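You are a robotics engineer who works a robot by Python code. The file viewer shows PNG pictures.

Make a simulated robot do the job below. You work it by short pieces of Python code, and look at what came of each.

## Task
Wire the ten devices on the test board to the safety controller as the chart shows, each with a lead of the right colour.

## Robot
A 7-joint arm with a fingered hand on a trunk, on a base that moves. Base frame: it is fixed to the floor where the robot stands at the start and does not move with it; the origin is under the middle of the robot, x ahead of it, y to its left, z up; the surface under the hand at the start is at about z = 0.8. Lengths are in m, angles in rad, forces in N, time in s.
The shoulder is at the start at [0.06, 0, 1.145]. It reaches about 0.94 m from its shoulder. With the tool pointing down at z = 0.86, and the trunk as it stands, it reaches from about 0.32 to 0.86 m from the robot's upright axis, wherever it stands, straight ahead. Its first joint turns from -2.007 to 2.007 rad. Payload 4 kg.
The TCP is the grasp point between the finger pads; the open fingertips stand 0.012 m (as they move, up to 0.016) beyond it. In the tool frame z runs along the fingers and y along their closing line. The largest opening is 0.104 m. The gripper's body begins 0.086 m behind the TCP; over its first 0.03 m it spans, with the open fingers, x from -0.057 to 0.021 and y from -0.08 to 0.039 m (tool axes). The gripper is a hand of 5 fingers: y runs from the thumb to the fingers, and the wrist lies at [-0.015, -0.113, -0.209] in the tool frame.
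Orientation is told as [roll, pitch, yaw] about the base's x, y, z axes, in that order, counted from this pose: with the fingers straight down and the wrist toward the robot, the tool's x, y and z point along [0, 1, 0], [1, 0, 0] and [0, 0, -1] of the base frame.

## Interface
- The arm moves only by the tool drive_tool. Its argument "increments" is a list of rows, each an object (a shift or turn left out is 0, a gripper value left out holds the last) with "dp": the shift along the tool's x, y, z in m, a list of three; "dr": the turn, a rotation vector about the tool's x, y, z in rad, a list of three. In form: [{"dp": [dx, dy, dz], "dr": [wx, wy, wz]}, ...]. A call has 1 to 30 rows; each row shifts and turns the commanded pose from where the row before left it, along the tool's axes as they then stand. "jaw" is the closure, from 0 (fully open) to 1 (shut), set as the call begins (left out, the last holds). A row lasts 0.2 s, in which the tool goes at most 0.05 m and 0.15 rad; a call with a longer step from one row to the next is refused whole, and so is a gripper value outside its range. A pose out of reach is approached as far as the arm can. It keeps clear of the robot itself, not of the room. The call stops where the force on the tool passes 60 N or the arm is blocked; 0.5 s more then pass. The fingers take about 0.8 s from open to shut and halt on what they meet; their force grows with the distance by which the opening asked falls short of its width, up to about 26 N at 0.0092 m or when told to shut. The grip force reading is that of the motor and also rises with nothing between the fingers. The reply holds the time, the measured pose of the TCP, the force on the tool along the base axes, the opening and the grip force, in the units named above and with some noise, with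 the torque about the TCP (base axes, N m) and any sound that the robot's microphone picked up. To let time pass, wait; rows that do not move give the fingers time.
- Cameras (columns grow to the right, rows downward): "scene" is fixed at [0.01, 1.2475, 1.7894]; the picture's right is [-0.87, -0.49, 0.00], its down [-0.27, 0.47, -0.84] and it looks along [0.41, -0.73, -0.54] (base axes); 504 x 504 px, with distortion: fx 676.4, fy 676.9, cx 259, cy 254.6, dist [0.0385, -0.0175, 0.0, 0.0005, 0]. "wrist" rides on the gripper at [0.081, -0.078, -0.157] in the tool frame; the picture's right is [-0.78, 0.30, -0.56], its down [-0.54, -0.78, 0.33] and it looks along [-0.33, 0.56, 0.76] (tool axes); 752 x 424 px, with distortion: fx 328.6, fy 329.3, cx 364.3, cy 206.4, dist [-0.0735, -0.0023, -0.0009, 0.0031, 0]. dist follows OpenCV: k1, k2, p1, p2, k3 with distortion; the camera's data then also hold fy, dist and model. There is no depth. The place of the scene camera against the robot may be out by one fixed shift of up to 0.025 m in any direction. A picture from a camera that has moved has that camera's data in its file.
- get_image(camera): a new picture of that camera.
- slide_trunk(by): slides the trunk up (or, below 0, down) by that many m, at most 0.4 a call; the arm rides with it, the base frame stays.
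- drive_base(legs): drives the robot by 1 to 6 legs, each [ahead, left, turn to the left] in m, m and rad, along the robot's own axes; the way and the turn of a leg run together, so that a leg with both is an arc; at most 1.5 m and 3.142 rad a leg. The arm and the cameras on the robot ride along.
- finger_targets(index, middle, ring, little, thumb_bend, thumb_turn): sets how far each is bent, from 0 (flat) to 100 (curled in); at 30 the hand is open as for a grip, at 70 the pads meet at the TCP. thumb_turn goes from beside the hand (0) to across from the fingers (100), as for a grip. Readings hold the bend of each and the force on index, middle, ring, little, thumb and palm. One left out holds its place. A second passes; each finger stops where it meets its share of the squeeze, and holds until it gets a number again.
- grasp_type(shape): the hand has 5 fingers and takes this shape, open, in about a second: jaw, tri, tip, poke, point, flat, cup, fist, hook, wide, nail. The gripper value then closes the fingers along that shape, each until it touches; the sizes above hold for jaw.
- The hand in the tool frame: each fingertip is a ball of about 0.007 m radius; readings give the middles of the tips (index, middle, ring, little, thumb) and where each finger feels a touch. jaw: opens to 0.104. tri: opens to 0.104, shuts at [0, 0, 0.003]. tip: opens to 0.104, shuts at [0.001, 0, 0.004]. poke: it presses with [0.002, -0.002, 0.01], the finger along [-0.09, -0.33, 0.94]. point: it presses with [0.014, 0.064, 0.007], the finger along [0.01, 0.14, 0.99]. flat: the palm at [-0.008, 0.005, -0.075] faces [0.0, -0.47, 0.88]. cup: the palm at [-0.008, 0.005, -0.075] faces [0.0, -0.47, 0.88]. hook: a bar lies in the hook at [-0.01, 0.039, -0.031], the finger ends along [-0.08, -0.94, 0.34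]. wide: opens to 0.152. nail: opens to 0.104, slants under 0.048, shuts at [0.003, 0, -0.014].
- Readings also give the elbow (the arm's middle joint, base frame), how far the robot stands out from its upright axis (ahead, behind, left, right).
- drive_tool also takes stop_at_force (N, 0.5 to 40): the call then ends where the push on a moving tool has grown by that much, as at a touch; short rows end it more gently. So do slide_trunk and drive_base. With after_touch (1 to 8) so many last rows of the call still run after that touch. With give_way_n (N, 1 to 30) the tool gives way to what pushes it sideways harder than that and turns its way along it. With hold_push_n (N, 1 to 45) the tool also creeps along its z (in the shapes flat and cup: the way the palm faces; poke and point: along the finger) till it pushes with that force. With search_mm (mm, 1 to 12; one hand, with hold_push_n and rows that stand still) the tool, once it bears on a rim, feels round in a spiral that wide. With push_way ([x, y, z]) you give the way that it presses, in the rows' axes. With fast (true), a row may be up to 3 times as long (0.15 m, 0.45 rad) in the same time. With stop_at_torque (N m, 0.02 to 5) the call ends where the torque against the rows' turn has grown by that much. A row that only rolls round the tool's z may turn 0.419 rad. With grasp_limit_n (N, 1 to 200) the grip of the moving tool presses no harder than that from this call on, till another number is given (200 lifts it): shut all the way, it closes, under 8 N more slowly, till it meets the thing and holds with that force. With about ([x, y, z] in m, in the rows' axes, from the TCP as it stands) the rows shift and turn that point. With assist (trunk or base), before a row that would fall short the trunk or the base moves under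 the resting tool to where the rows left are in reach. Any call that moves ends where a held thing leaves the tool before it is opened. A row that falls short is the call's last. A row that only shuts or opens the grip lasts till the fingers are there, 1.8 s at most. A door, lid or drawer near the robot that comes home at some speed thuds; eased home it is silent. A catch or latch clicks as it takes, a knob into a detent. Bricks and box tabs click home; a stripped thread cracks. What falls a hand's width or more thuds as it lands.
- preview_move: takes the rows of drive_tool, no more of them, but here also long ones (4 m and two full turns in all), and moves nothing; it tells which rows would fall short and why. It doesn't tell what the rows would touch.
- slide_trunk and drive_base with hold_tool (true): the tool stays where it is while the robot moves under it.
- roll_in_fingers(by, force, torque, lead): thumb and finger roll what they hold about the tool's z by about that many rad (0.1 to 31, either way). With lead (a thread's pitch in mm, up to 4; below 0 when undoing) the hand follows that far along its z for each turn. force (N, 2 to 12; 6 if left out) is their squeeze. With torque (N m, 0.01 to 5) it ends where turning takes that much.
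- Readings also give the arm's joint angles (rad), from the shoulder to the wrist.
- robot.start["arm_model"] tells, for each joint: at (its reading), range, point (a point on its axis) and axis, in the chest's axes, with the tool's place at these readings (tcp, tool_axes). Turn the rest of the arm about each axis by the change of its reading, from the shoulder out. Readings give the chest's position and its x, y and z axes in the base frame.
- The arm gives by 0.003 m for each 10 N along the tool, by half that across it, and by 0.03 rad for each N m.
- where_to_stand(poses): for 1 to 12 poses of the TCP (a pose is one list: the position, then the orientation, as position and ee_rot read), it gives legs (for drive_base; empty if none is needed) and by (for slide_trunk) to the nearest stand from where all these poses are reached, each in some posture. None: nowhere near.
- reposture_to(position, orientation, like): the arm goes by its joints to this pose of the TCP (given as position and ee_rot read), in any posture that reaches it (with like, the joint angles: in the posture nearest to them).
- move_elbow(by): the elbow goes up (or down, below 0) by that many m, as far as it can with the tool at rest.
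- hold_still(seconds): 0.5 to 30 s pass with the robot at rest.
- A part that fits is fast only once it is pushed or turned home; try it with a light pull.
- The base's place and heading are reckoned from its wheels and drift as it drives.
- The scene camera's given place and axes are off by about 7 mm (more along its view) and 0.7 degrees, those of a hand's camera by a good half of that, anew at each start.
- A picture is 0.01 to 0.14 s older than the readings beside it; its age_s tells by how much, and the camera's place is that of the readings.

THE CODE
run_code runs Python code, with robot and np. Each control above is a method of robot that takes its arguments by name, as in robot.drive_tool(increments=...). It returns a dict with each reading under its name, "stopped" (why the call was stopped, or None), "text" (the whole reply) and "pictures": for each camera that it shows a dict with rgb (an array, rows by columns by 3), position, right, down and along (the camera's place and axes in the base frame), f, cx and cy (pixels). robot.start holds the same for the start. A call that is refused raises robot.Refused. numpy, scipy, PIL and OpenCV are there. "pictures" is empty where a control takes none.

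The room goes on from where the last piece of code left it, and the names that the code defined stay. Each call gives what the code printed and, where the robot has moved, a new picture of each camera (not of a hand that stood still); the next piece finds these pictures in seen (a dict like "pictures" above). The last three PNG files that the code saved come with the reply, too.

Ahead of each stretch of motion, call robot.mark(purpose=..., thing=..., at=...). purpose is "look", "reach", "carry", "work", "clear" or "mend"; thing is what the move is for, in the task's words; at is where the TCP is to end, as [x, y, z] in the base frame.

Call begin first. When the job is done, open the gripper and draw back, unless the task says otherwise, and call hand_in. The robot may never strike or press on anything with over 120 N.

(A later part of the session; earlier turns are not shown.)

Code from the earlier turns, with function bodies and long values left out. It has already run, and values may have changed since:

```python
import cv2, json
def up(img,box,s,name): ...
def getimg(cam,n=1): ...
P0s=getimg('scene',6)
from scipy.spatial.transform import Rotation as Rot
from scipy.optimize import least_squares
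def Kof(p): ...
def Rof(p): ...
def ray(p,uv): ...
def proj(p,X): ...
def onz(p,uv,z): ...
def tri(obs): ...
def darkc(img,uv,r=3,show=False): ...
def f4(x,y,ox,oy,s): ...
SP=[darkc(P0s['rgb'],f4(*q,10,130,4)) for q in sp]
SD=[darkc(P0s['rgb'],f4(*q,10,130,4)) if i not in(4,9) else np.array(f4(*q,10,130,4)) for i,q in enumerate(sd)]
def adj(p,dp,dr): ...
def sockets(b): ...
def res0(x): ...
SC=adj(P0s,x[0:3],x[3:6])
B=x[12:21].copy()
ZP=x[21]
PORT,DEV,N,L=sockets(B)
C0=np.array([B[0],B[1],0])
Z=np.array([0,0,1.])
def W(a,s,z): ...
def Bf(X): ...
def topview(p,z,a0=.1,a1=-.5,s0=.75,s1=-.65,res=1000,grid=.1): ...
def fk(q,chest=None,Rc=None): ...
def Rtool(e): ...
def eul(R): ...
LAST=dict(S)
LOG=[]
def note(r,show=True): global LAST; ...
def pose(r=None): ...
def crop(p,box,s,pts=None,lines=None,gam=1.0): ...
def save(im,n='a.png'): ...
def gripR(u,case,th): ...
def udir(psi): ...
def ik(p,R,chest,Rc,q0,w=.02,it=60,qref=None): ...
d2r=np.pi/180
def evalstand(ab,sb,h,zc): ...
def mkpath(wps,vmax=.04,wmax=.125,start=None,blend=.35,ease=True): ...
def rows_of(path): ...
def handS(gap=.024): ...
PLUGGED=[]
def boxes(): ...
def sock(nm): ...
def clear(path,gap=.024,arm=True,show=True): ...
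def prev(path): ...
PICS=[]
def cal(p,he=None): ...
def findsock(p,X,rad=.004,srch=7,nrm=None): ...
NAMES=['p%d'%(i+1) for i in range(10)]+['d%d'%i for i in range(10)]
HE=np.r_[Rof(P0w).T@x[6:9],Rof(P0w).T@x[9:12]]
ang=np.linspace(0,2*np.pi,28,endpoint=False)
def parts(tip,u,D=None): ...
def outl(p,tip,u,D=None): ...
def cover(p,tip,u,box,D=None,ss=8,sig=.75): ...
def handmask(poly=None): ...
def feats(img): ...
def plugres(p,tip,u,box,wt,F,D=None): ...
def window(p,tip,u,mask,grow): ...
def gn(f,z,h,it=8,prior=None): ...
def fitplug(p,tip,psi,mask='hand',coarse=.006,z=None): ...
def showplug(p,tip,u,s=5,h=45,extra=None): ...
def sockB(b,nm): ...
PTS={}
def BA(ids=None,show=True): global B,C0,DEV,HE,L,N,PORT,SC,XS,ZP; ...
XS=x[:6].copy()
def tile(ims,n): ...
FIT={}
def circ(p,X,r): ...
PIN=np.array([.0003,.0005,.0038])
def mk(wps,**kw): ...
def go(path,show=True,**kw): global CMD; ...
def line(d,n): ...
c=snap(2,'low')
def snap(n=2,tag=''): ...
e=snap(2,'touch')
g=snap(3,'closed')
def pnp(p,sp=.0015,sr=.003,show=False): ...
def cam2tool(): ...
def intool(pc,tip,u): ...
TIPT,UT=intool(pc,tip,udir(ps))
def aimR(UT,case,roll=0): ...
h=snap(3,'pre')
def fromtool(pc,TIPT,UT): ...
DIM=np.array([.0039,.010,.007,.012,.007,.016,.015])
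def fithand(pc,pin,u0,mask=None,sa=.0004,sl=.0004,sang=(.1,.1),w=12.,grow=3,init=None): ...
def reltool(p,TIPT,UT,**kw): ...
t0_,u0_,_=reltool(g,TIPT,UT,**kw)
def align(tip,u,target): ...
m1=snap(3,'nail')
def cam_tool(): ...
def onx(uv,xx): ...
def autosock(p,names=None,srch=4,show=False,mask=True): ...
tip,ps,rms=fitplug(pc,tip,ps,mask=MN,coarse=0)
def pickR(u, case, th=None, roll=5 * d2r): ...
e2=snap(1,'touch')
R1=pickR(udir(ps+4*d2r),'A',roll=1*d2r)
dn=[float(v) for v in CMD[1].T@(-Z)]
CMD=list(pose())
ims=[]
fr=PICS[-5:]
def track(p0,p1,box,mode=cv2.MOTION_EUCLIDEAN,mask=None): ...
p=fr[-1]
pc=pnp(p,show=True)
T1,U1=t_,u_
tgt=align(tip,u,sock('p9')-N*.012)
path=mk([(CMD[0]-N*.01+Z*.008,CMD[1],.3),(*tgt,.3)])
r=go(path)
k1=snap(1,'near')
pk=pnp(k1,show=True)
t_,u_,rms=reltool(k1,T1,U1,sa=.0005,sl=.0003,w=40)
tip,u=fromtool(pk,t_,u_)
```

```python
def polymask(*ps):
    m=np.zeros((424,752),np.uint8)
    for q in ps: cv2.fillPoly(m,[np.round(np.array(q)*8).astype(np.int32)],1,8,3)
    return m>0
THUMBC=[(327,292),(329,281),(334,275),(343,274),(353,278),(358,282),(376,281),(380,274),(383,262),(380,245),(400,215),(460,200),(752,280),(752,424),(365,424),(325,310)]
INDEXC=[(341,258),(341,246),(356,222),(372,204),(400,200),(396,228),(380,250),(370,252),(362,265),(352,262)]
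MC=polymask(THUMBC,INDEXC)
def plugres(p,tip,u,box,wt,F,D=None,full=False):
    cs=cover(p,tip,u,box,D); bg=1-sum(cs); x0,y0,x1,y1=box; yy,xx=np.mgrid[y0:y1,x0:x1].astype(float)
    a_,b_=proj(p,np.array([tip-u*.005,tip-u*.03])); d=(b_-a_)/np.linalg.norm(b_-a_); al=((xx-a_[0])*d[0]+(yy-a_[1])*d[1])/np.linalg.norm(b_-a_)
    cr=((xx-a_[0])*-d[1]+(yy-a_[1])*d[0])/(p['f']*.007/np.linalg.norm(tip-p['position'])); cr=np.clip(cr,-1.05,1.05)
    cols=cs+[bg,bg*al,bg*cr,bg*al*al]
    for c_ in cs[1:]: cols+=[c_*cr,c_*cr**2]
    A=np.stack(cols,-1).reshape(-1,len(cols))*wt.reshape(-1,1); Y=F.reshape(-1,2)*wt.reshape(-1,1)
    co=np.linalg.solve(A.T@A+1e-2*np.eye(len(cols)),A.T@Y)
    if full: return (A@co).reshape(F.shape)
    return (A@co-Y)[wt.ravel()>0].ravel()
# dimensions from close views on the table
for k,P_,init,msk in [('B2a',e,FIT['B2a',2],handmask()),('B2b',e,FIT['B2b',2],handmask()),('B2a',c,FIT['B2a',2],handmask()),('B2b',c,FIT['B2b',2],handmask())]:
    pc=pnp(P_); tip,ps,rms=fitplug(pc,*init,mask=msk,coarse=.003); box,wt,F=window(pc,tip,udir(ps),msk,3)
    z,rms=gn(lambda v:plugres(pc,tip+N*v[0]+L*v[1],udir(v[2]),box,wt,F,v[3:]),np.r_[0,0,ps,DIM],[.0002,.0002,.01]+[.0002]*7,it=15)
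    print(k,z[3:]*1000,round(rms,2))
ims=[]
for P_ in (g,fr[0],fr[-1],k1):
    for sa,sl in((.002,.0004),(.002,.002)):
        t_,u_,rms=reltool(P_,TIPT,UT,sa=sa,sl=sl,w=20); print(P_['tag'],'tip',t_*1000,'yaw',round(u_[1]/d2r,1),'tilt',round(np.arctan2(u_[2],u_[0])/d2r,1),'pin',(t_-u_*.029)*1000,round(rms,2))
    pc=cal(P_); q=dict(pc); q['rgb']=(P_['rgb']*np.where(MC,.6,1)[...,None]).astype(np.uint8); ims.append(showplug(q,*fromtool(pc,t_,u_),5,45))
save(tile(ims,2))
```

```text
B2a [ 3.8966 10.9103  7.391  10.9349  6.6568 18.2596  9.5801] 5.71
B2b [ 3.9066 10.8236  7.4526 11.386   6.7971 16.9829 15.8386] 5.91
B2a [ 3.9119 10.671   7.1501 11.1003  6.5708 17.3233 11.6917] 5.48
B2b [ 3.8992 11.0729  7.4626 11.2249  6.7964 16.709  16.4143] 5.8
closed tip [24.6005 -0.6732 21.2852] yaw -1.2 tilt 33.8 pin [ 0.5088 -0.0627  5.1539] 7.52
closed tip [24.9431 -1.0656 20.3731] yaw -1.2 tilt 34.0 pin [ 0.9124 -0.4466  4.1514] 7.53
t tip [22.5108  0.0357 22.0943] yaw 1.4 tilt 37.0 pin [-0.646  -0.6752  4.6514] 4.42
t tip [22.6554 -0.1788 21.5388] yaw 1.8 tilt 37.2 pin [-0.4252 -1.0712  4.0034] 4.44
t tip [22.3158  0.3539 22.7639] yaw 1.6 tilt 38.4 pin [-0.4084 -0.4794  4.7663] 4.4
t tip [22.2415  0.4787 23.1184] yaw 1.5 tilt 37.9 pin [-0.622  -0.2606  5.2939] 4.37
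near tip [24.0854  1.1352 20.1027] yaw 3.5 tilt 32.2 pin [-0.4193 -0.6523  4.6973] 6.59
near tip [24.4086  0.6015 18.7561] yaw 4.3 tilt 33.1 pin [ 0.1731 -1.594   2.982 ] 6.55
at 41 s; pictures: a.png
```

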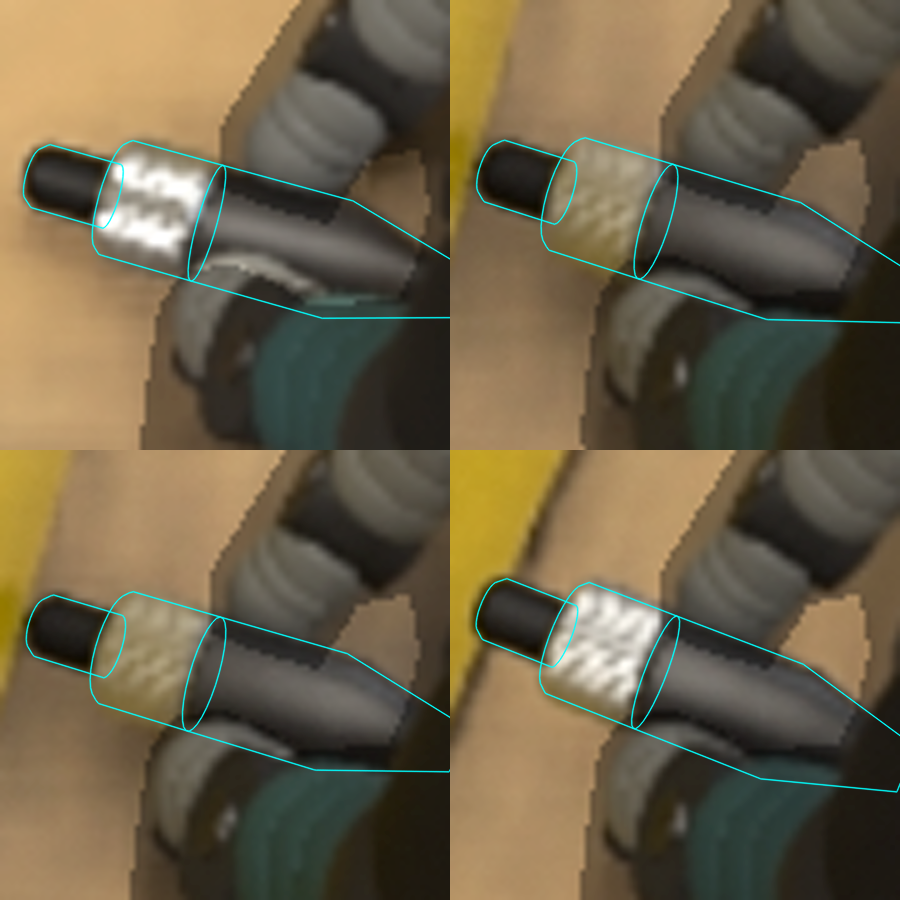

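```python
DIM=np.array([.0039,.0108,.0074,.0112,.00675,.017,.016])
for P_ in (fr[0],k1):
    t_,u_,rms=reltool(P_,TIPT,UT,sa=.002,sl=.0007,w=20); print(P_['tag'],'tip',t_*1000,'yaw',round(u_[1]/d2r,1),'tilt',round(np.arctan2(u_[2],u_[0])/d2r,1),'pin',(t_-u_*.029)*1000,round(rms,2))
T1,U1=t_,u_
tip,u=fromtool(pk,T1,U1); print(Bf(tip)-Bf(sock('p9')),u@np.array([N,L,Z]).T)
tgt=align(tip,u,sock('p9')-N*.004)
robot.mark(purpose='work',thing='black plug into port 9',at=[float(v) for v in tgt[0]+N*.015])
path=mk([(*tgt,.2)],ease=False); path+=[(tgt[0]+N*.0013*k,tgt[1]) for k in range(1,7)]
clear(path,.012); r=go(path,stop_at_force=2.)
k2=snap(2,'push'); autosock(k2,show=True); pk=pnp(k2,show=True)
tip,u=fromtool(pk,T1,U1); print(Bf(tip)-Bf(sock('p9')),u@np.array([N,L,Z]).T)
save(np.concatenate([showplug(pk,tip,u,6,45),crop(k2,(285,215,375,305),6,proj(pk,sock('p9')),gam=.8)],1))
```

```text
t tip [22.4917  0.204  22.4514] yaw 1.9 tilt 37.9 pin [-0.3783 -0.7647  4.6462] 4.22
near tip [24.0431  1.2447 20.3802] yaw 4.1 tilt 33.4 pin [-0.116  -0.8337  4.4737] 6.12
[-0.0115 -0.0009  0.0043] [ 0.9923 -0.0695  0.1022]
rows 11 near(d,row,sphere/52): {'ctrl': (0.017, 11, 7), 'dev': (0.023, 11, 50), 'knobs': (0.029, 11, 50)} ik 0.0 q [-0.71  1.24 -0.66  1.41 -0.35  0.6   2.72]
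t 43.8 stop stopped in row 11: the force on the tool changed by as much as was asked; the commanded pose now lies on the row's line, as far along as the tool got B [-0.03   -0.1613  0.849 ] F [-2.0, 0.2, -0.9] M [-0.01, 0.03, 0.01] gap 0.0096 grip 4.1 ff [3.4, 0.0, 0.0, 0.1, 3.3, 0.0]
   > touch: [[0.0009, 0.0069, 0.005], -, -, -, [-0.0005, -0.0084, 0.0021]]
   > joints allow a turn about the tool's z of: [1.92, -1.047]
   > stopped in row 11: the force on the tool changed by as much as was asked; the commanded pose now lies on the row's line, as far along as the tool got
   off by [-2.692   0.2678 -0.7394] mm [ 0.0032 -0.0063 -0.0021] q [-0.796, 1.302, -0.803, 1.426, -0.087, 0.567, 2.553]
push p8 [-1.7 -1.2] | p9(x) [-1.7 -2.2] | p10 [-1.5 -1.2] | 
pnp 2 shift [-0.79  0.09 -0.54] turn [ 0.9  0.5 -1.8] rms px 0.02
[ 0.0013  0.0003 -0.0005] [ 1.     -0.0023  0.0015]
at 44 s; pictures: scene, wrist, a.png
```

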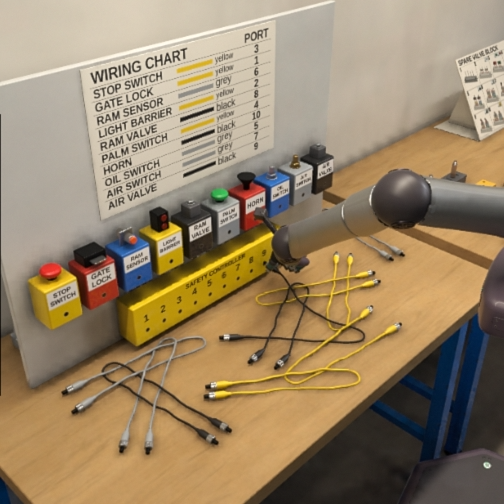

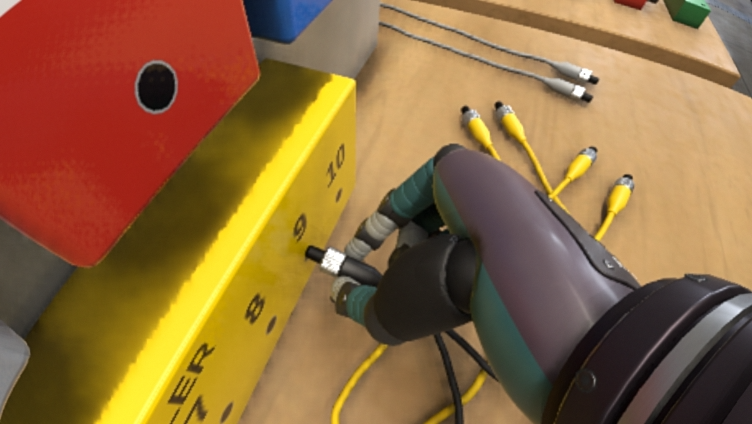

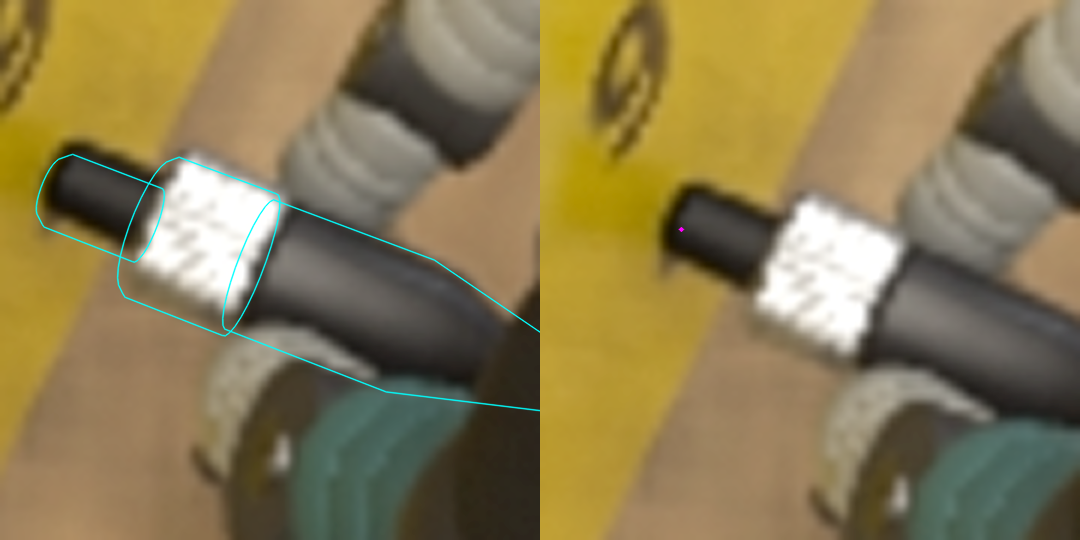

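```python
BM=np.array([N,L,Z])
for sa,sl in((.001,.0005),(.002,.002)):
    t_,u_,rms=reltool(k2,T1,U1,sa=sa,sl=sl,w=20); print('tip',t_*1000,'yaw',round(u_[1]/d2r,1),'tilt',round(np.arctan2(u_[2],u_[0])/d2r,1),'pin',(t_-u_*.029)*1000,round(rms,2))
    tip,u=fromtool(pk,t_,u_); print((Bf(tip)-Bf(sock('p9')))*1000,BM@u)
    d=tip-pk['position']; X=pk['position']+d*((sock('p9')-pk['position'])@N)/(d@N); print('on face',(Bf(X)-Bf(sock('p9')))*1000, 'view',BM@d/np.linalg.norm(d))
ring=lambda pc,X,r:proj(pc,X+r*(np.outer(np.cos(np.r_[ang,0]),L)+np.outer(np.sin(np.r_[ang,0]),Z)))
save(np.concatenate([crop(pk,(295,230,350,285),10,None,outl(pk,tip,u),.6),crop(pk,(295,230,350,285),10,None,[ring(pk,sock('p9'),.0046)],.6)],1))
```

```text
tip [26.0611  0.2554 14.6696] yaw 1.6 tilt 21.2 pin [-0.9724 -0.5424  4.2027] 6.22
[-0.1951  1.0147  5.4451] [0.9763 0.033  0.214 ]
on face [0.     0.7887 4.8472] view [ 0.2919 -0.3382 -0.8947]
tip [25.8199  0.8283 15.8552] yaw 1.5 tilt 21.2 pin [-1.2044  0.0548  5.3628] 6.25
[0.2959 0.5134 4.3051] [0.9764 0.0339 0.2131]
on face [-0.      0.8558  5.2101] view [ 0.2924 -0.3384 -0.8944]
at 44 s; pictures: a.png
```

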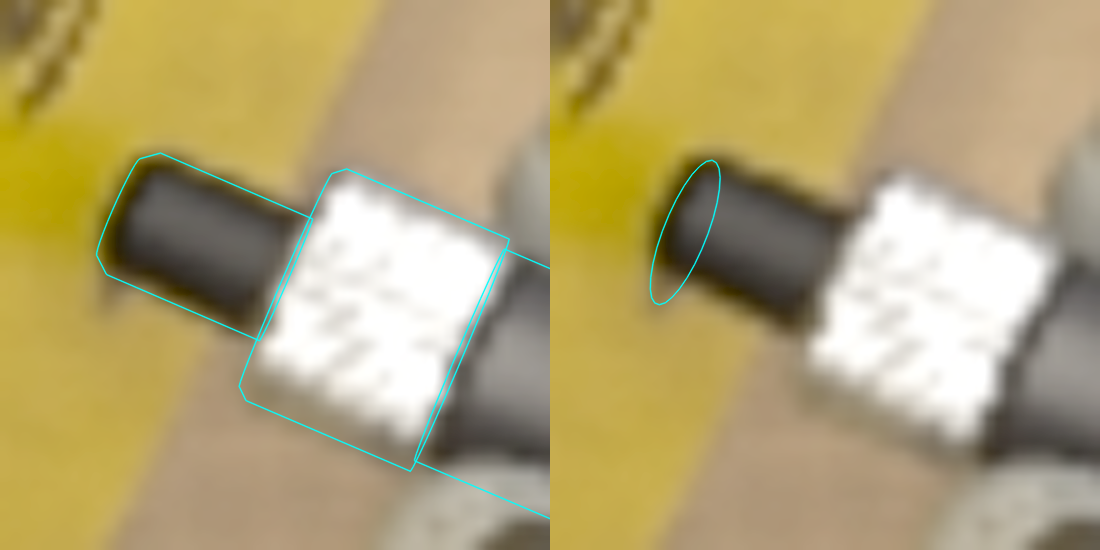

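```python
def state(p,T1,U1,nm,sa=.001,sl=.0005,show=True):
    autosock(p); pc=pnp(p)
    t_,u_,rms=reltool(p,T1,U1,sa=sa,sl=sl,w=20); tip,u=fromtool(pc,t_,u_)
    if show: print('in hand: pin',((t_-u_*.029)*1000).round(1),'yaw',round(u_[1]/d2r,1),'tilt',round(np.arctan2(u_[2],abs(u_[0]))/d2r,1),'rms',round(rms,1),'| tip-socket',((Bf(tip)-Bf(sock(nm)))*1000).round(1),'dir',(BM@u).round(3),'n',len(p['obs']))
    return pc,t_,u_,tip,u
def view2(pc,tip,u,nm,s=6):
    c_=proj(pc,tip-u*.018)[0]; bx=(c_[0]-48,c_[1]-38,int(c_[0]-48)+96,int(c_[1]-38)+76)
    return np.concatenate([crop(pc,bx,s,None,outl(pc,tip,u)+[ring(pc,sock(nm),.0046)],.75),crop(pc,bx,s,gam=.75)],1)
T1,U1=t_,u_; T1=np.array([.0260,.0003,.0147])
r=go(mk([(CMD[0]-N*.004-Z*.002,CMD[1],.1),(CMD[0]-N*.004-Z*.0048-L*.0007,CMD[1],.1)],ease=False),jaw=1,grasp_limit_n=13); print(r['fingertips'])
r=note(robot.hold_still(seconds=.5))
k3=snap(2,'near'); pk,T1,U1,tip,u=state(k3,T1,U1,'p9'); save(view2(pk,tip,u,'p9'))
```

```text
t 45.2 stop None B [-0.0321 -0.1632  0.8448] F [0.2, -0.3, -1.0] M [0.0, 0.02, -0.02] gap 0.0078 grip 5.4 ff [5.3, 0.0, 0.0, 0.0, 5.3, 0.1]
   > touch: [[0.0007, 0.007, 0.0051], -, -, -, [-0.0004, -0.0085, 0.0029]]
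   > joints allow a turn about the tool's z of: [1.92, -1.047]
   off by [ 1.9137 -1.194   0.6   ] mm [-0. -0. -0.] q [-0.803, 1.309, -0.805, 1.44, -0.084, 0.555, 2.56]
[[0.001, 0.0127, 0.0061], [-0.0082, -0.0022, -0.0587], [-0.0254, -0.0046, -0.0647], [-0.0376, -0.0057, -0.0706], [0.001, -0.014, 0.0027]]
t 45.7 stop None B [-0.0322 -0.1633  0.8447] F [1.4, -0.5, 0.5] M [0.02, -0.03, -0.03] gap 0.0078 grip 5.9 ff [5.5, 0.0, 0.0, 0.0, 5.4, 0.0]
   > mean force: [0.32, 0.27, -0.12]
   > touch: [[0.0016, 0.0069, 0.0046], -, -, -, [0.0, -0.0076, 0.0027]]
in hand: pin [-0.8 -0.3  4.6] yaw 3.1 tilt 20.6 rms 5.9 | tip-socket [-3.6 -1.6  0.9] dir [0.975 0.007 0.223] n 2
at 46 s; pictures: scene, wrist, a.png
```

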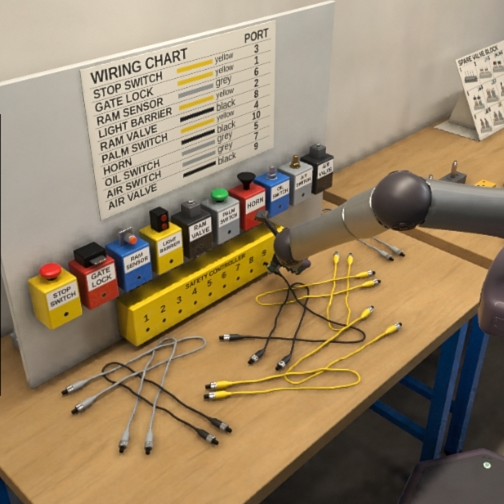

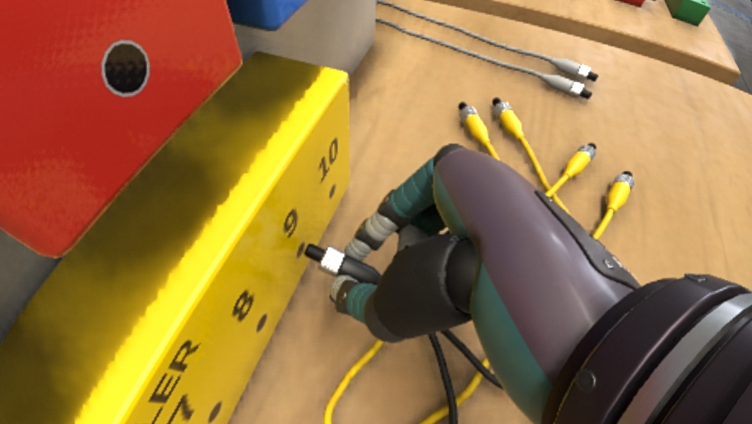

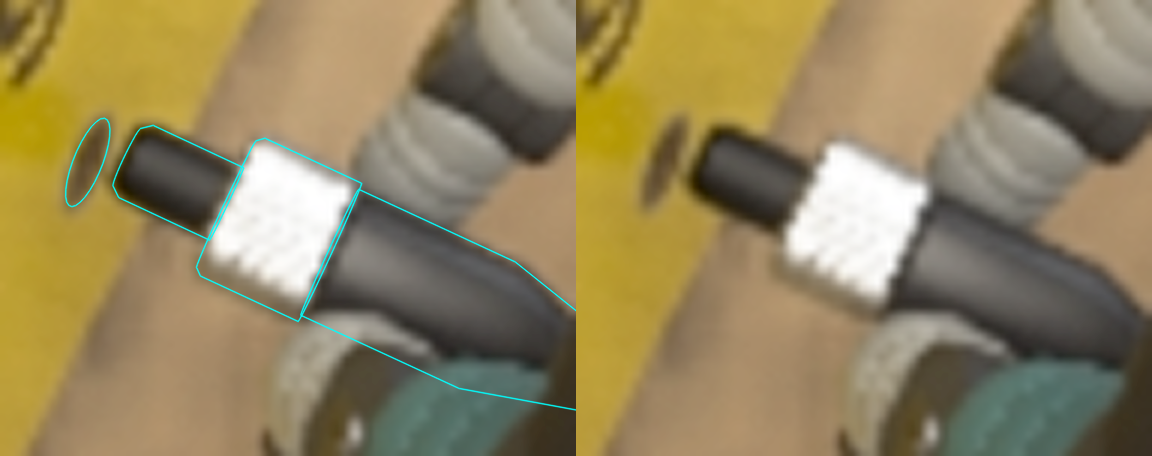

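```python
p0=CMD[0]+L*.0016-Z*.0012+N*.001
path=[tuple(CMD),(p0,CMD[1])]+[(p0+N*.0012*k,CMD[1]) for k in range(1,6)]
r=go(path,stop_at_force=2.5)
k4=snap(2,'push'); pk,T2,U2,tip,u=state(k4,T1,U1,'p9'); 
tip,u=fromtool(pk,T1,U1); print('predicted',(Bf(tip)-Bf(sock('p9')))*1000); save(view2(pk,tip,u,'p9'))
```

```text
t 47.8 stop stopped in row 6: the force on the tool changed by as much as was asked; the commanded pose now lies on the row's line, as far along as the tool got B [-0.0265 -0.1615  0.8433] F [-0.8, -0.8, -1.8] M [-0.03, 0.0, 0.01] gap 0.008 grip 8.3 ff [8.1, 0.0, 0.0, 0.1, 7.5, 0.0]
   > touch: [[0.0008, 0.0076, 0.0045], -, -, -, [-0.0004, -0.0074, 0.0038]]
   > joints allow a turn about the tool's z of: [1.92, -1.047]
   > stopped in row 6: the force on the tool changed by as much as was asked; the commanded pose now lies on the row's line, as far along as the tool got
   off by [ 0.4459 -1.0263  0.3   ] mm [-0. -0. -0.] q [-0.791, 1.319, -0.801, 1.412, -0.082, 0.567, 2.557]
in hand: pin [-1.6 -0.2  4.6] yaw 7.4 tilt 27.2 rms 5.9 | tip-socket [ 2.2 -1.7 -4.7] dir [ 0.992 -0.064  0.106] n 2
predicted [ 2.3774  0.4533 -0.8335]
at 48 s; pictures: scene, wrist, a.png
```

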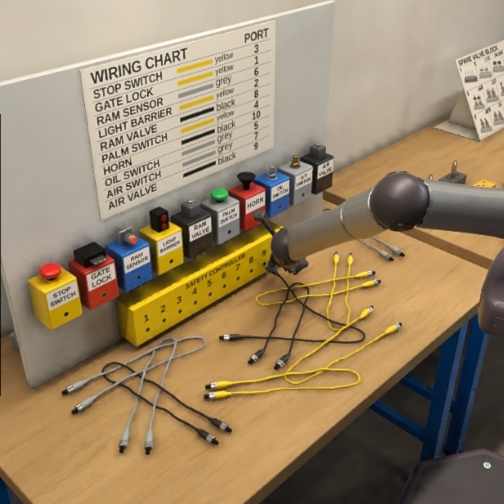

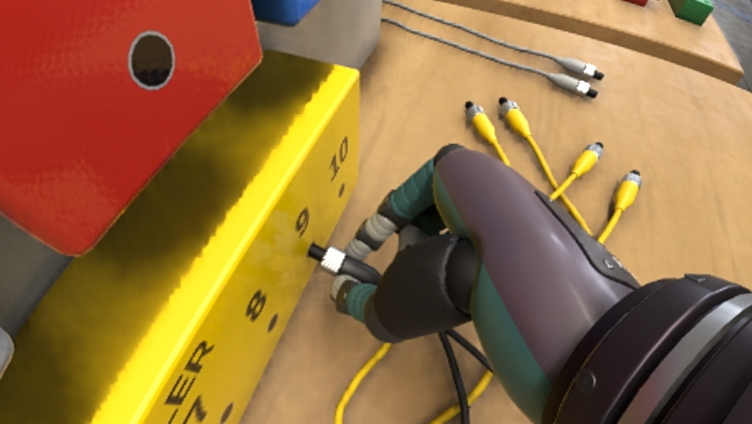

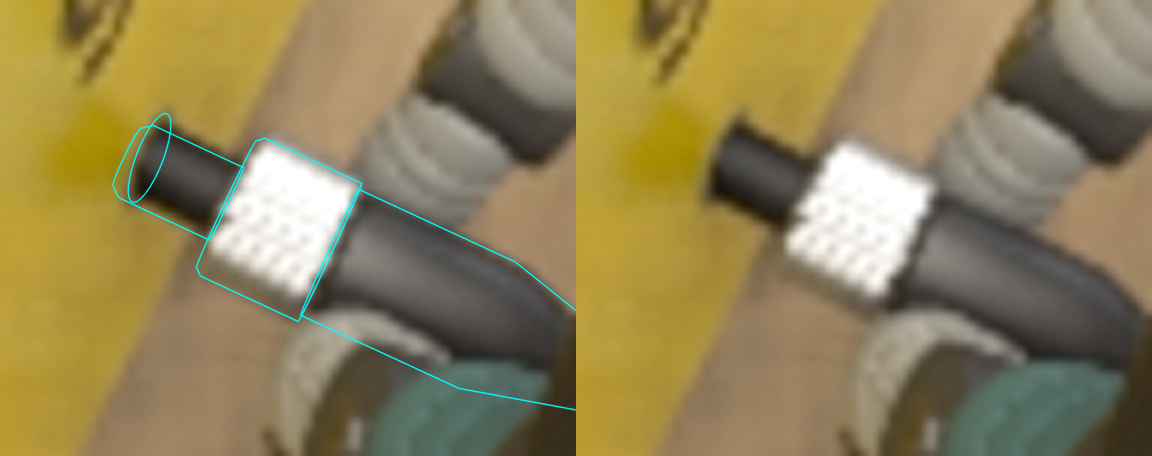

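```python
CMD[0]=CMD[0]+L*.001   # measured pose lay 1 mm right of the commanded one
r=go(line(Z*.0055+N*.002+L*.0003,4),stop_at_force=8.)
k5=snap(1,'push'); autosock(k5); pk=pnp(k5); i1=view2(pk,*fromtool(pk,T1,U1),'p9',4)
if not r['stopped']:
    r=go(line(N*.006,5),stop_at_force=7.)
    k5=snap(1,'push'); autosock(k5); pk=pnp(k5); i1=np.concatenate([i1,view2(pk,*fromtool(pk,T1,U1),'p9',4)],0)
save(i1)
```

```text
t 49.3 stop None B [-0.0268 -0.1614  0.8463] F [-2.8, -0.2, -1.8] M [-0.03, 0.04, -0.01] gap 0.0089 grip 12.7 ff [12.6, 0.0, 0.0, 0.0, 11.4, 0.1]
   > touch: [[0.0015, 0.0067, 0.0037], -, -, -, [-0.0006, -0.0085, 0.0027]]
   > joints allow a turn about the tool's z of: [1.92, -1.047]
   off by [-2.2189 -1.2542 -2.5   ] mm [-0.0024  0.0035 -0.0009] q [-0.787, 1.309, -0.803, 1.408, -0.082, 0.576, 2.548]
t 51.1 stop None B [-0.0223 -0.1616  0.8471] F [-7.0, -1.5, -2.0] M [-0.01, 0.04, -0.07] gap 0.0089 grip 13.0 ff [13.1, 0.0, 0.0, 0.0, 11.3, 0.0]
   > touch: [[0.0007, 0.007, 0.0039], -, -, -, [-0.0008, -0.0065, 0.0016]]
   > joints allow a turn about the tool's z of: [1.92, -1.047]
   off by [-3.7296 -1.4159 -1.7   ] mm [ 0.0001  0.0061 -0.0018] q [-0.775, 1.312, -0.801, 1.391, -0.082, 0.586, 2.539]
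at 51 s; pictures: scene, wrist, a.png
```

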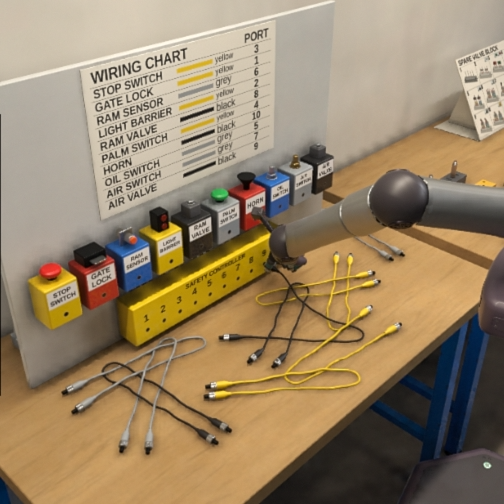

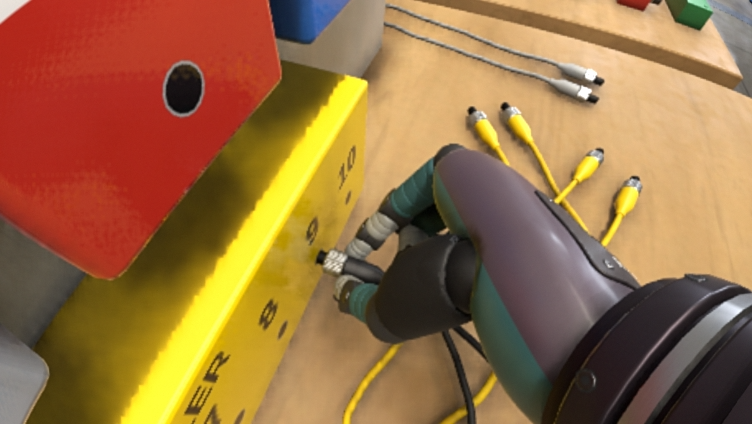

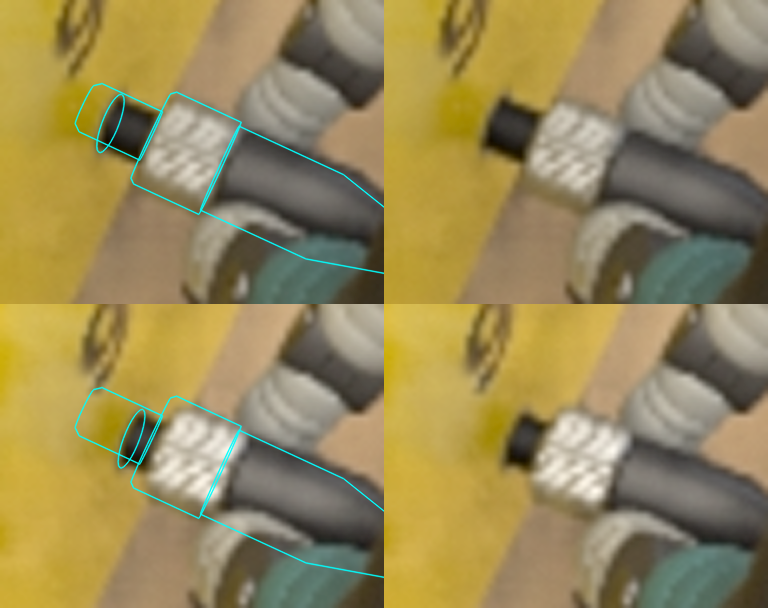

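```python
r=go(line(N*.007+Z*.0005,7),stop_at_force=10.,grasp_limit_n=18); print(r['text'][-400:])
k5=snap(2,'push'); autosock(k5); pk=pnp(k5); save(view2(pk,sock('p9')+N*.0108,N,'p9',6))
```

```text
t 53.2 stop None B [-0.0161 -0.1622  0.8473] F [-11.9, 1.5, -1.4] M [0.05, 0.07, -0.05] gap 0.0079 grip 17.8 ff [18.4, 0.0, 0.1, 0.1, 17.4, 0.0]
   > touch: [[0.0008, 0.0069, 0.0046], -, -, -, [-0.0011, -0.0068, 0.0021]]
   > joints allow a turn about the tool's z of: [1.92, -1.047]
   > heard: snap
   off by [-4.5605 -2.0658 -2.    ] mm [ 0.0005  0.008  -0.0017] q [-0.759, 1.318, -0.798, 1.368, -0.08, 0.595, 2.531]
, 1.318, -0.798, 1.368, -0.08, 0.595, 2.531]
elbow: [0.3061, 0.23, 1.2337]
joints allow a turn about the tool's z of: [1.92, -1.047]
trunk travel left (down, up): [-0.726, 0.264]
robot x, y, heading: [-0.0, 0.0004, 0.002]
stands out: [0.687, 0.276, 0.315, 0.276]
chest position: [0.0002, 0.0028, 1.1453]
chest axes: [[1.0, 0.0001, -0.0006], [-0.0001, 1.0, -0.0017], [0.0006, 0.0017, 1.0]]
heard: snap
at 53 s; pictures: scene, wrist, a.png
```

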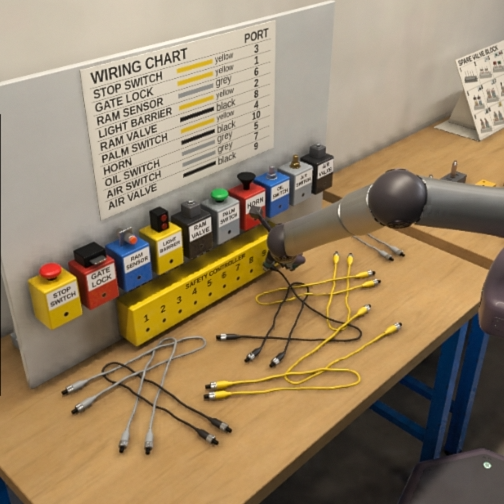

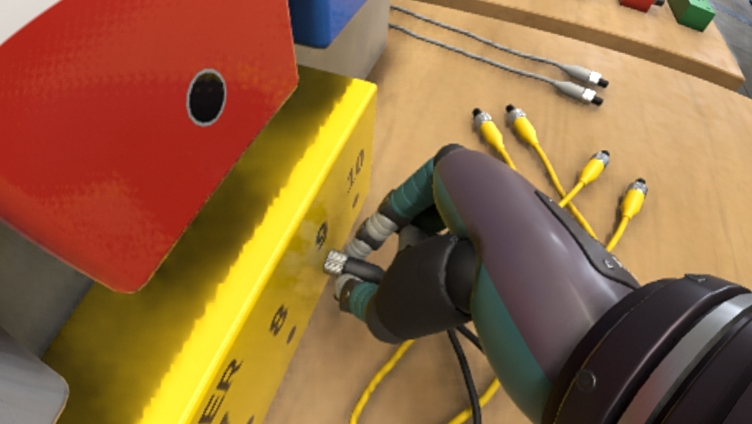

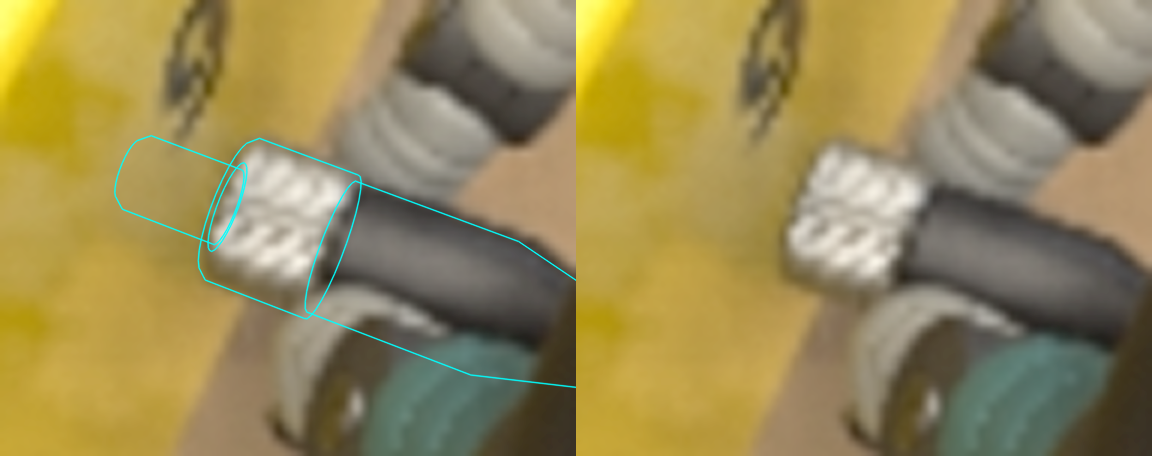

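```python
for l_ in LOG[-9:]: print(l_['t'],l_['bend'],l_['fingertips'][0],l_['fingertips'][4],l_['finger_gap'],l_['finger forces'][0])
robot.mark(purpose='clear',thing='black plug in port 9',at=[float(v) for v in CMD[0]-N*.04+Z*.05])
r=go(line(-N*.0055-L*.0015-Z*.001,2))
r=go(line(np.zeros(3),1),jaw=.74)
PLUGGED.append('p9')
path=mk([(CMD[0]-N*.008+Z*.02,CMD[1],.4),(CMD[0]-N*.05+Z*.05+L*.02,CMD[1],.7)]); clear(path); r=go(path)
w1=snap(1,'away'); autosock(w1,show=True)
sc1=getimg('scene',2); save(topview(dict(SC,rgb=sc1['rgb']),ZP-.004,a0=.05,a1=-.45,s0=.5,s1=-.58))
```

```text
38.7 [65.0, 97.0, 99.0, 100.0, 65.0, 100.0] [0.001, 0.0127, 0.0061] [0.0008, -0.015, 0.0026] 0.0088 3.2
40.8 [65.0, 97.0, 99.0, 100.0, 66.0, 100.0] [0.001, 0.0127, 0.0061] [-0.0005, -0.0151, 0.0033] 0.0081 2.9
43.8 [65.0, 97.0, 99.0, 100.0, 64.0, 100.0] [0.001, 0.0127, 0.0061] [-0.0007, -0.0141, 0.0024] 0.0096 3.4
45.2 [65.0, 100.0, 100.0, 100.0, 65.0, 100.0] [0.001, 0.0127, 0.0061] [0.001, -0.014, 0.0027] 0.0078 5.3
45.7 [65.0, 100.0, 100.0, 100.0, 65.0, 100.0] [0.001, 0.0127, 0.0061] [0.001, -0.014, 0.0027] 0.0078 5.5
47.8 [65.0, 100.0, 100.0, 100.0, 65.0, 100.0] [0.0006, 0.0111, 0.0051] [0.0017, -0.0135, 0.003] 0.008 8.1
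49.3 [65.0, 100.0, 100.0, 100.0, 65.0, 100.0] [0.0006, 0.011, 0.0034] [0.0001, -0.0126, 0.0016] 0.0089 12.6
51.1 [65.0, 100.0, 100.0, 100.0, 65.0, 100.0] [0.0006, 0.011, 0.0034] [-0.0007, -0.0127, 0.0024] 0.0089 13.1
53.2 [65.0, 100.0, 100.0, 100.0, 65.0, 100.0] [0.0011, 0.0104, 0.0047] [-0.0017, -0.0118, 0.0019] 0.0079 18.4
t 54.1 stop None B [-0.018  -0.1614  0.8474] F [-2.5, -0.2, -1.2] M [-0.01, 0.04, -0.07] gap 0.0079 grip 18.4 ff [17.8, 0.0, 0.1, 0.1, 16.9, 0.0]
   > touch: [[0.0009, 0.0069, 0.0038], -, -, -, [-0.0003, -0.0085, 0.0013]]
   > joints allow a turn about the tool's z of: [1.92, -1.047]
   off by [-0.9389  0.2837 -0.9   ] mm [-0.001   0.0053 -0.0018] q [-0.768, 1.318, -0.801, 1.381, -0.08, 0.588, 2.534]
t 55.6 stop None B [-0.0173 -0.1614  0.8478] F [-0.5, 0.5, 0.0] M [0.02, -0.03, -0.01] gap 0.0309 grip 0.0 ff [0.1, 0.0, 0.0, 0.0, 0.0, 0.0]
   > mean force: [-0.47, -0.08, -0.07]
   > joints allow a turn about the tool's z of: [1.92, -1.047]
   off by [-0.3077  0.2431 -0.5   ] mm [-0.001   0.0053 -0.0018] q [-0.766, 1.318, -0.801, 1.379, -0.08, 0.586, 2.536]
rows 6 near(d,row,sphere/52): {'ctrl': (0.007, 0, 7), 'dev': (0.014, 0, 50), 'knobs': (0.021, 0, 50), 'p9': (-0.002, 0, 20)} ik 0.0 q [-0.86  1.12 -0.74  1.55 -0.28  0.63  2.68]
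t 57.3 stop None B [-0.0674 -0.1426  0.8962] F [-0.9, 0.6, 0.7] M [0.0, -0.02, -0.02] gap 0.0307 grip 0.2 ff [0.0, 0.0, 0.0, 0.0, 0.1, 0.0]
   > joints allow a turn about the tool's z of: [1.92, -1.222]
   off by [-0.3664 -0.8866 -2.1   ] mm [ 0.0009  0.0049 -0.0018] q [-0.92, 1.178, -0.845, 1.548, -0.087, 0.618, 2.538]
away p7 [-0.8 -2.4] | p8 [-1.  -2.3] | p10 [-1.  -2.2] | d6(x) [-1.9 -2. ] | d7(x) [-1.8 -1.4] |
at 57 s; pictures: scene, wrist, a.png
```

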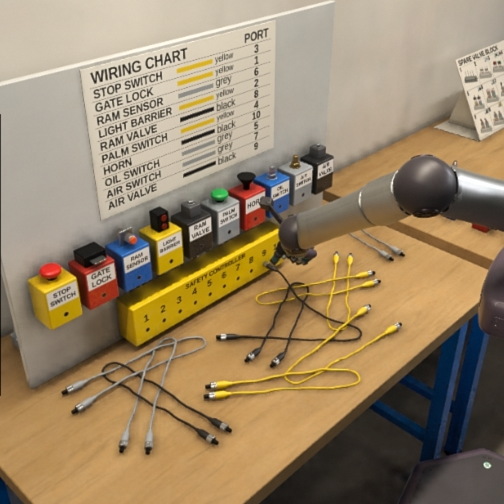

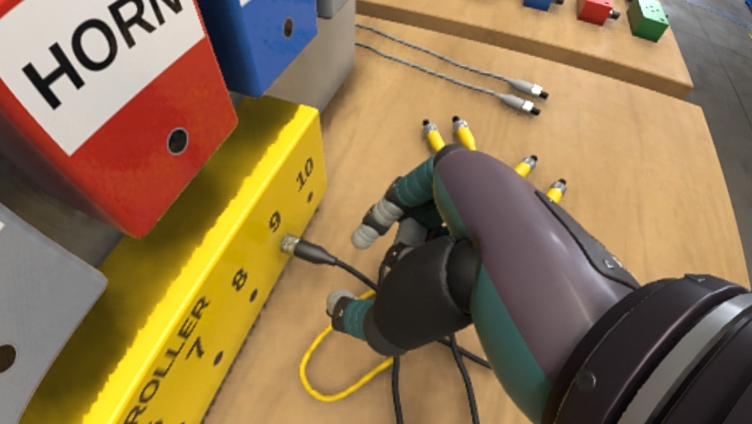

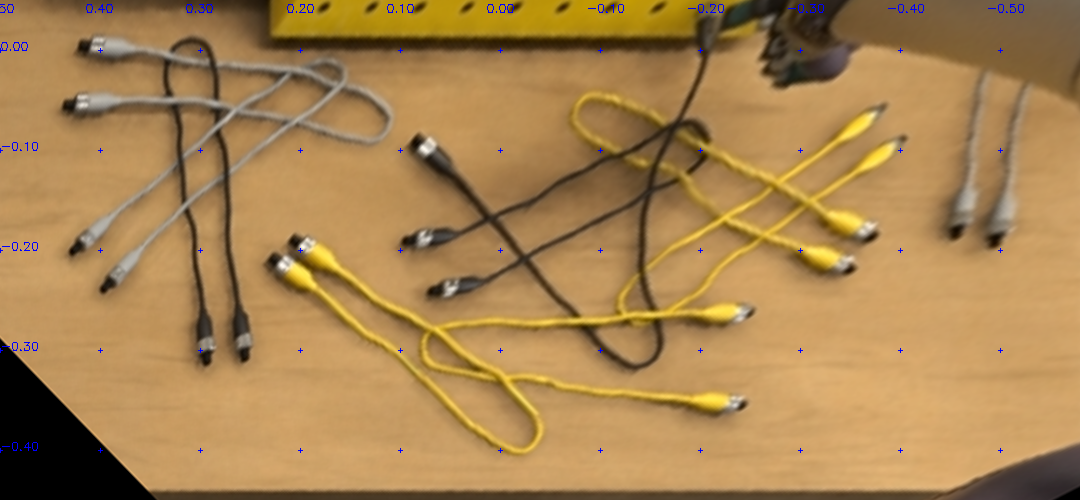

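```python
TH=39*d2r; PD=.032; ZT=.8005
def fithand(pc,pin,u0,mask=None,sa=.0004,sl=.0004,sang=(.15,.2),w=12.,grow=3,init=None):
    mask=MC if mask is None else mask
    l=np.cross(Z,u0); l/=np.linalg.norm(l); up_=np.cross(u0,l)
    def m(v):
        u=u0+l*v[3]+up_*v[4]; u/=np.linalg.norm(u); return pin+u0*v[0]+l*v[1]+up_*v[2]+u*PD,u
    v=np.zeros(5) if init is None else np.array(init,float)
    for g_ in(grow+3,grow):
        box,wt,F=window(pc,*m(v),mask,g_)
        v,rms=gn(lambda v:plugres(pc,*m(v),box,wt,F),v,[.0002,.0002,.0003,.01,.02],it=12,prior=lambda v:w*v/np.array([sa,sl,sl,sang[0],sang[1]]))
    return *m(v),v,rms
def reltool(p,TIPT,UT,**kw):
    pc=cal(p); tip,u=fromtool(pc,TIPT,UT); t2,u2,v,rms=fithand(pc,tip-u*PD,u,**kw); return *intool(pc,t2,u2),rms
def state(p,T1,U1,nm,sa=.001,sl=.0005,show=True,mask=None):
    autosock(p); pc=pnp(p)
    t_,u_,rms=reltool(p,T1,U1,sa=sa,sl=sl,w=20,mask=mask); tip,u=fromtool(pc,t_,u_)
    if show: print('in hand: pin',((t_-u_*PD)*1000).round(1),'yaw',round(u_[1]/d2r,1),'tilt',round(np.arctan2(u_[2],abs(u_[0]))/d2r,1),'rms',round(rms,1),'| tip-socket',((Bf(tip)-Bf(sock(nm)))*1000).round(1),'dir',(BM@u).round(3),'n',len(p['obs']))
    return pc,t_,u_,tip,u
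def note(r,show=True):
    global LAST
    LAST=r; LOG.append({k:v for k,v in r.items() if k!='pictures'})
    if show:
        tc=r.get('touch'); tc='' if not tc else ' touch '+str([(i,[round(v*1000,1) for v in q]) for i,q in enumerate(tc) if q is not None])
        print('t',r['t'],'B',(Bf(r['position'])*1000).round(1),'F',(BM@np.array(r.get('mean force',r['ft_force']))).round(1),'gap',r['finger_gap'],'ff',r['finger forces'][:5],tc,'STOP '+r['stopped'][:70] if r['stopped'] else '')
        known=('t:','position','ee_rot','ft_force','moment','finger_gap','grip_force','shape','bend','finger forces','fingertips','joint angles','elbow','trunk travel','robot x','stands out','chest ','touch','joints allow','mean force','stopped')
        for ln in r['text'].split('\n'):
            if not ln.startswith(known): print('   >',ln)
    return r
def go(path,show=True,**kw):
    global CMD
    rows=rows_of([tuple(CMD)]+list(path[1:]))
    while rows:
        r=robot.drive_tool(increments=rows[:30],**kw); rows=rows[30:]
        note(r,show and (not rows or r['stopped'] is not None))
        if r['stopped']: break
    p,R=pose(); e=(Bf(p)-Bf(path[-1][0]))*1000; er=Rot.from_matrix(R@path[-1][1].T).magnitude()
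    if show and (np.abs(e).max()>2.5 or er>.012): print('   off by',e.round(1),'mm',round(er,3),'rad q',r['joint angles'])
    CMD=[p,R] if (r['stopped'] or 'hold_push_n' in kw or 'give_way_n' in kw) else [np.array(path[-1][0]),np.array(path[-1][1])]
    return r
for p in (h,m1,e2,k1,k3,w1): autosock(p)
_BA=BA
def BA(ids=None,show=True):
    global HE,B,SC,PORT,DEV,N,L,C0,ZP,XS,BM
    pics=[p for p in PICS if (ids is None or p['id'] in ids) and p.get('obs')]; keys=list(PTS)
    def un(x): return x[:6],x[6:15],x[15:21],x[21],x[22:22+6*len(pics)].reshape(-1,6),x[22+6*len(pics):].reshape(-1,2)
    def res(x):
        he,b,xs,zp,dn,pt_=un(x); P,D,_,_=sockets(b); SK=dict(zip(NAMES,np.r_[P,D])); s=adj(P0s,xs[:3],xs[3:])
        r=[he[:3]/.005,he[3:]/.007,xs[:3]/.02,xs[3:]/.012,(dn[:,:3]/.0005).ravel(),(dn[:,3:]/.002).ravel(),[b[7]/.0005,b[8]/.0005,(zp-.8075)/.0008]]
        r+=[(proj(s,P)-SP).ravel()/.3,(proj(s,D)-SD).ravel()/.4]
        cams={}
        for p,d in zip(pics,dn):
            c=cams[p['id']]=adj(cal(p,he),d[:3],d[3:]); ks=list(p['obs'])
            r.append((proj(c,np.array([SK[k] for k in ks]))-np.array([p['obs'][k] for k in ks])).ravel()/.12)
        for k,q in zip(keys,pt_):
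            for i,uv in PTS[k]:
                if i in cams: r.append((proj(cams[i],[q[0],q[1],zp])[0]-uv)/.35)
        return np.concatenate(r)
    p0=[onz(cal(PICS[PTS[k][0][0]]),PTS[k][0][1],ZP)[:2] for k in keys]
    o=least_squares(res,np.r_[HE,B,XS,ZP,np.zeros(6*len(pics)),np.ravel(p0)],loss='soft_l1',f_scale=2,x_scale=.001)
    HE,B,XS,ZP,dn,_=un(o.x); sd=np.sqrt(np.diag(np.linalg.pinv(o.jac.T@o.jac)))
    SC=adj(P0s,XS[:3],XS[3:]); PORT,DEV,N,L=sockets(B); C0=np.array([B[0],B[1],0]); BM=np.array([N,L,Z])
    if show: print('chi2',round(2*o.cost,1),len(o.fun),'\nHE',HE*1000,sd[:6]*1000,'\nB',B,sd[6:15]*1000,'\nZP',ZP,'rms pose noise',dn.std(0)*1000)
BA()
def hover(tip,ps,case,via=(),hgt=.05,back=.015,name='plug',dry=False,**kw):
    u=udir(ps); Rg=pickR(u,case,roll=(1 if case=='A' else -1)*d2r); pg=np.array([tip[0],tip[1],ZP])-u*PD-Rg@PIN
    path=mk(list(via)+[(pg+Z*hgt-u*back,Rg)],**kw); clear(path)
    if dry: return path
    robot.mark(purpose='reach',thing=name,at=[float(v) for v in pg]); go(path,jaw=.76)
def look(tip,ps,coarse=.006,n=1,mask='hand'):
    p=snap(n,'hover'); autosock(p); pc=pnp(p,show=True); tip,ps,rms=fitplug(pc,tip,ps,coarse=coarse,mask=mask)
    print('plug',Bf(tip),round(ps/d2r,1),round(rms,1))
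    # same point in the frame of the arm's readings
    c0=cal(p); tr=c0['position']+Rof(c0)@Rof(pc).T@(tip-pc['position']); return p,pc,tip,ps,tr
tip,ps=FIT['B2b',2]; tip=W(-.094,.087,ZP)
hover(tip,ps,'A',name='other plug of the black lead')
p,pc,tip,ps,tr=look(tip,ps); save(showplug(pc,tip,udir(ps),4,50))
```

```text
chi2 61.7 391 
HE [ 4.6768 -0.2815  0.8382 -2.9931  1.0413  0.1286] [0.4326 0.6082 0.8291 1.6086 1.5078 1.7614] 
B [ 0.7298  0.1671 -0.2553  0.845   0.986   0.0458  0.0856  0.0003 -0.0003] [0.5212 0.6879 2.1883 0.826  0.8394 0.0594 0.1354 0.2771 0.1409] 
ZP 0.8075683403011887 rms pose noise [0.3794 0.3077 0.3212 0.9533 0.9246 1.2577]
rows 9 near(d,row,sphere/52): {} ik 0.0 q [-1.23  1.31 -0.89  1.66 -0.27  0.02  2.53]
t 59.6 B [-127.3   50.2  859.8] F [-0.8  0.1  0.1] gap 0.0254 ff [0.0, 0.0, 0.1, 0.0, 0.1]  
pnp 9 shift [ 0.03 -0.8   0.79] turn [ 1.4 -1.   0.2] rms px 0.03
plug [-0.0906  0.0901  0.8076] 47.2 6.0
at 60 s; pictures: scene, wrist, a.png
```

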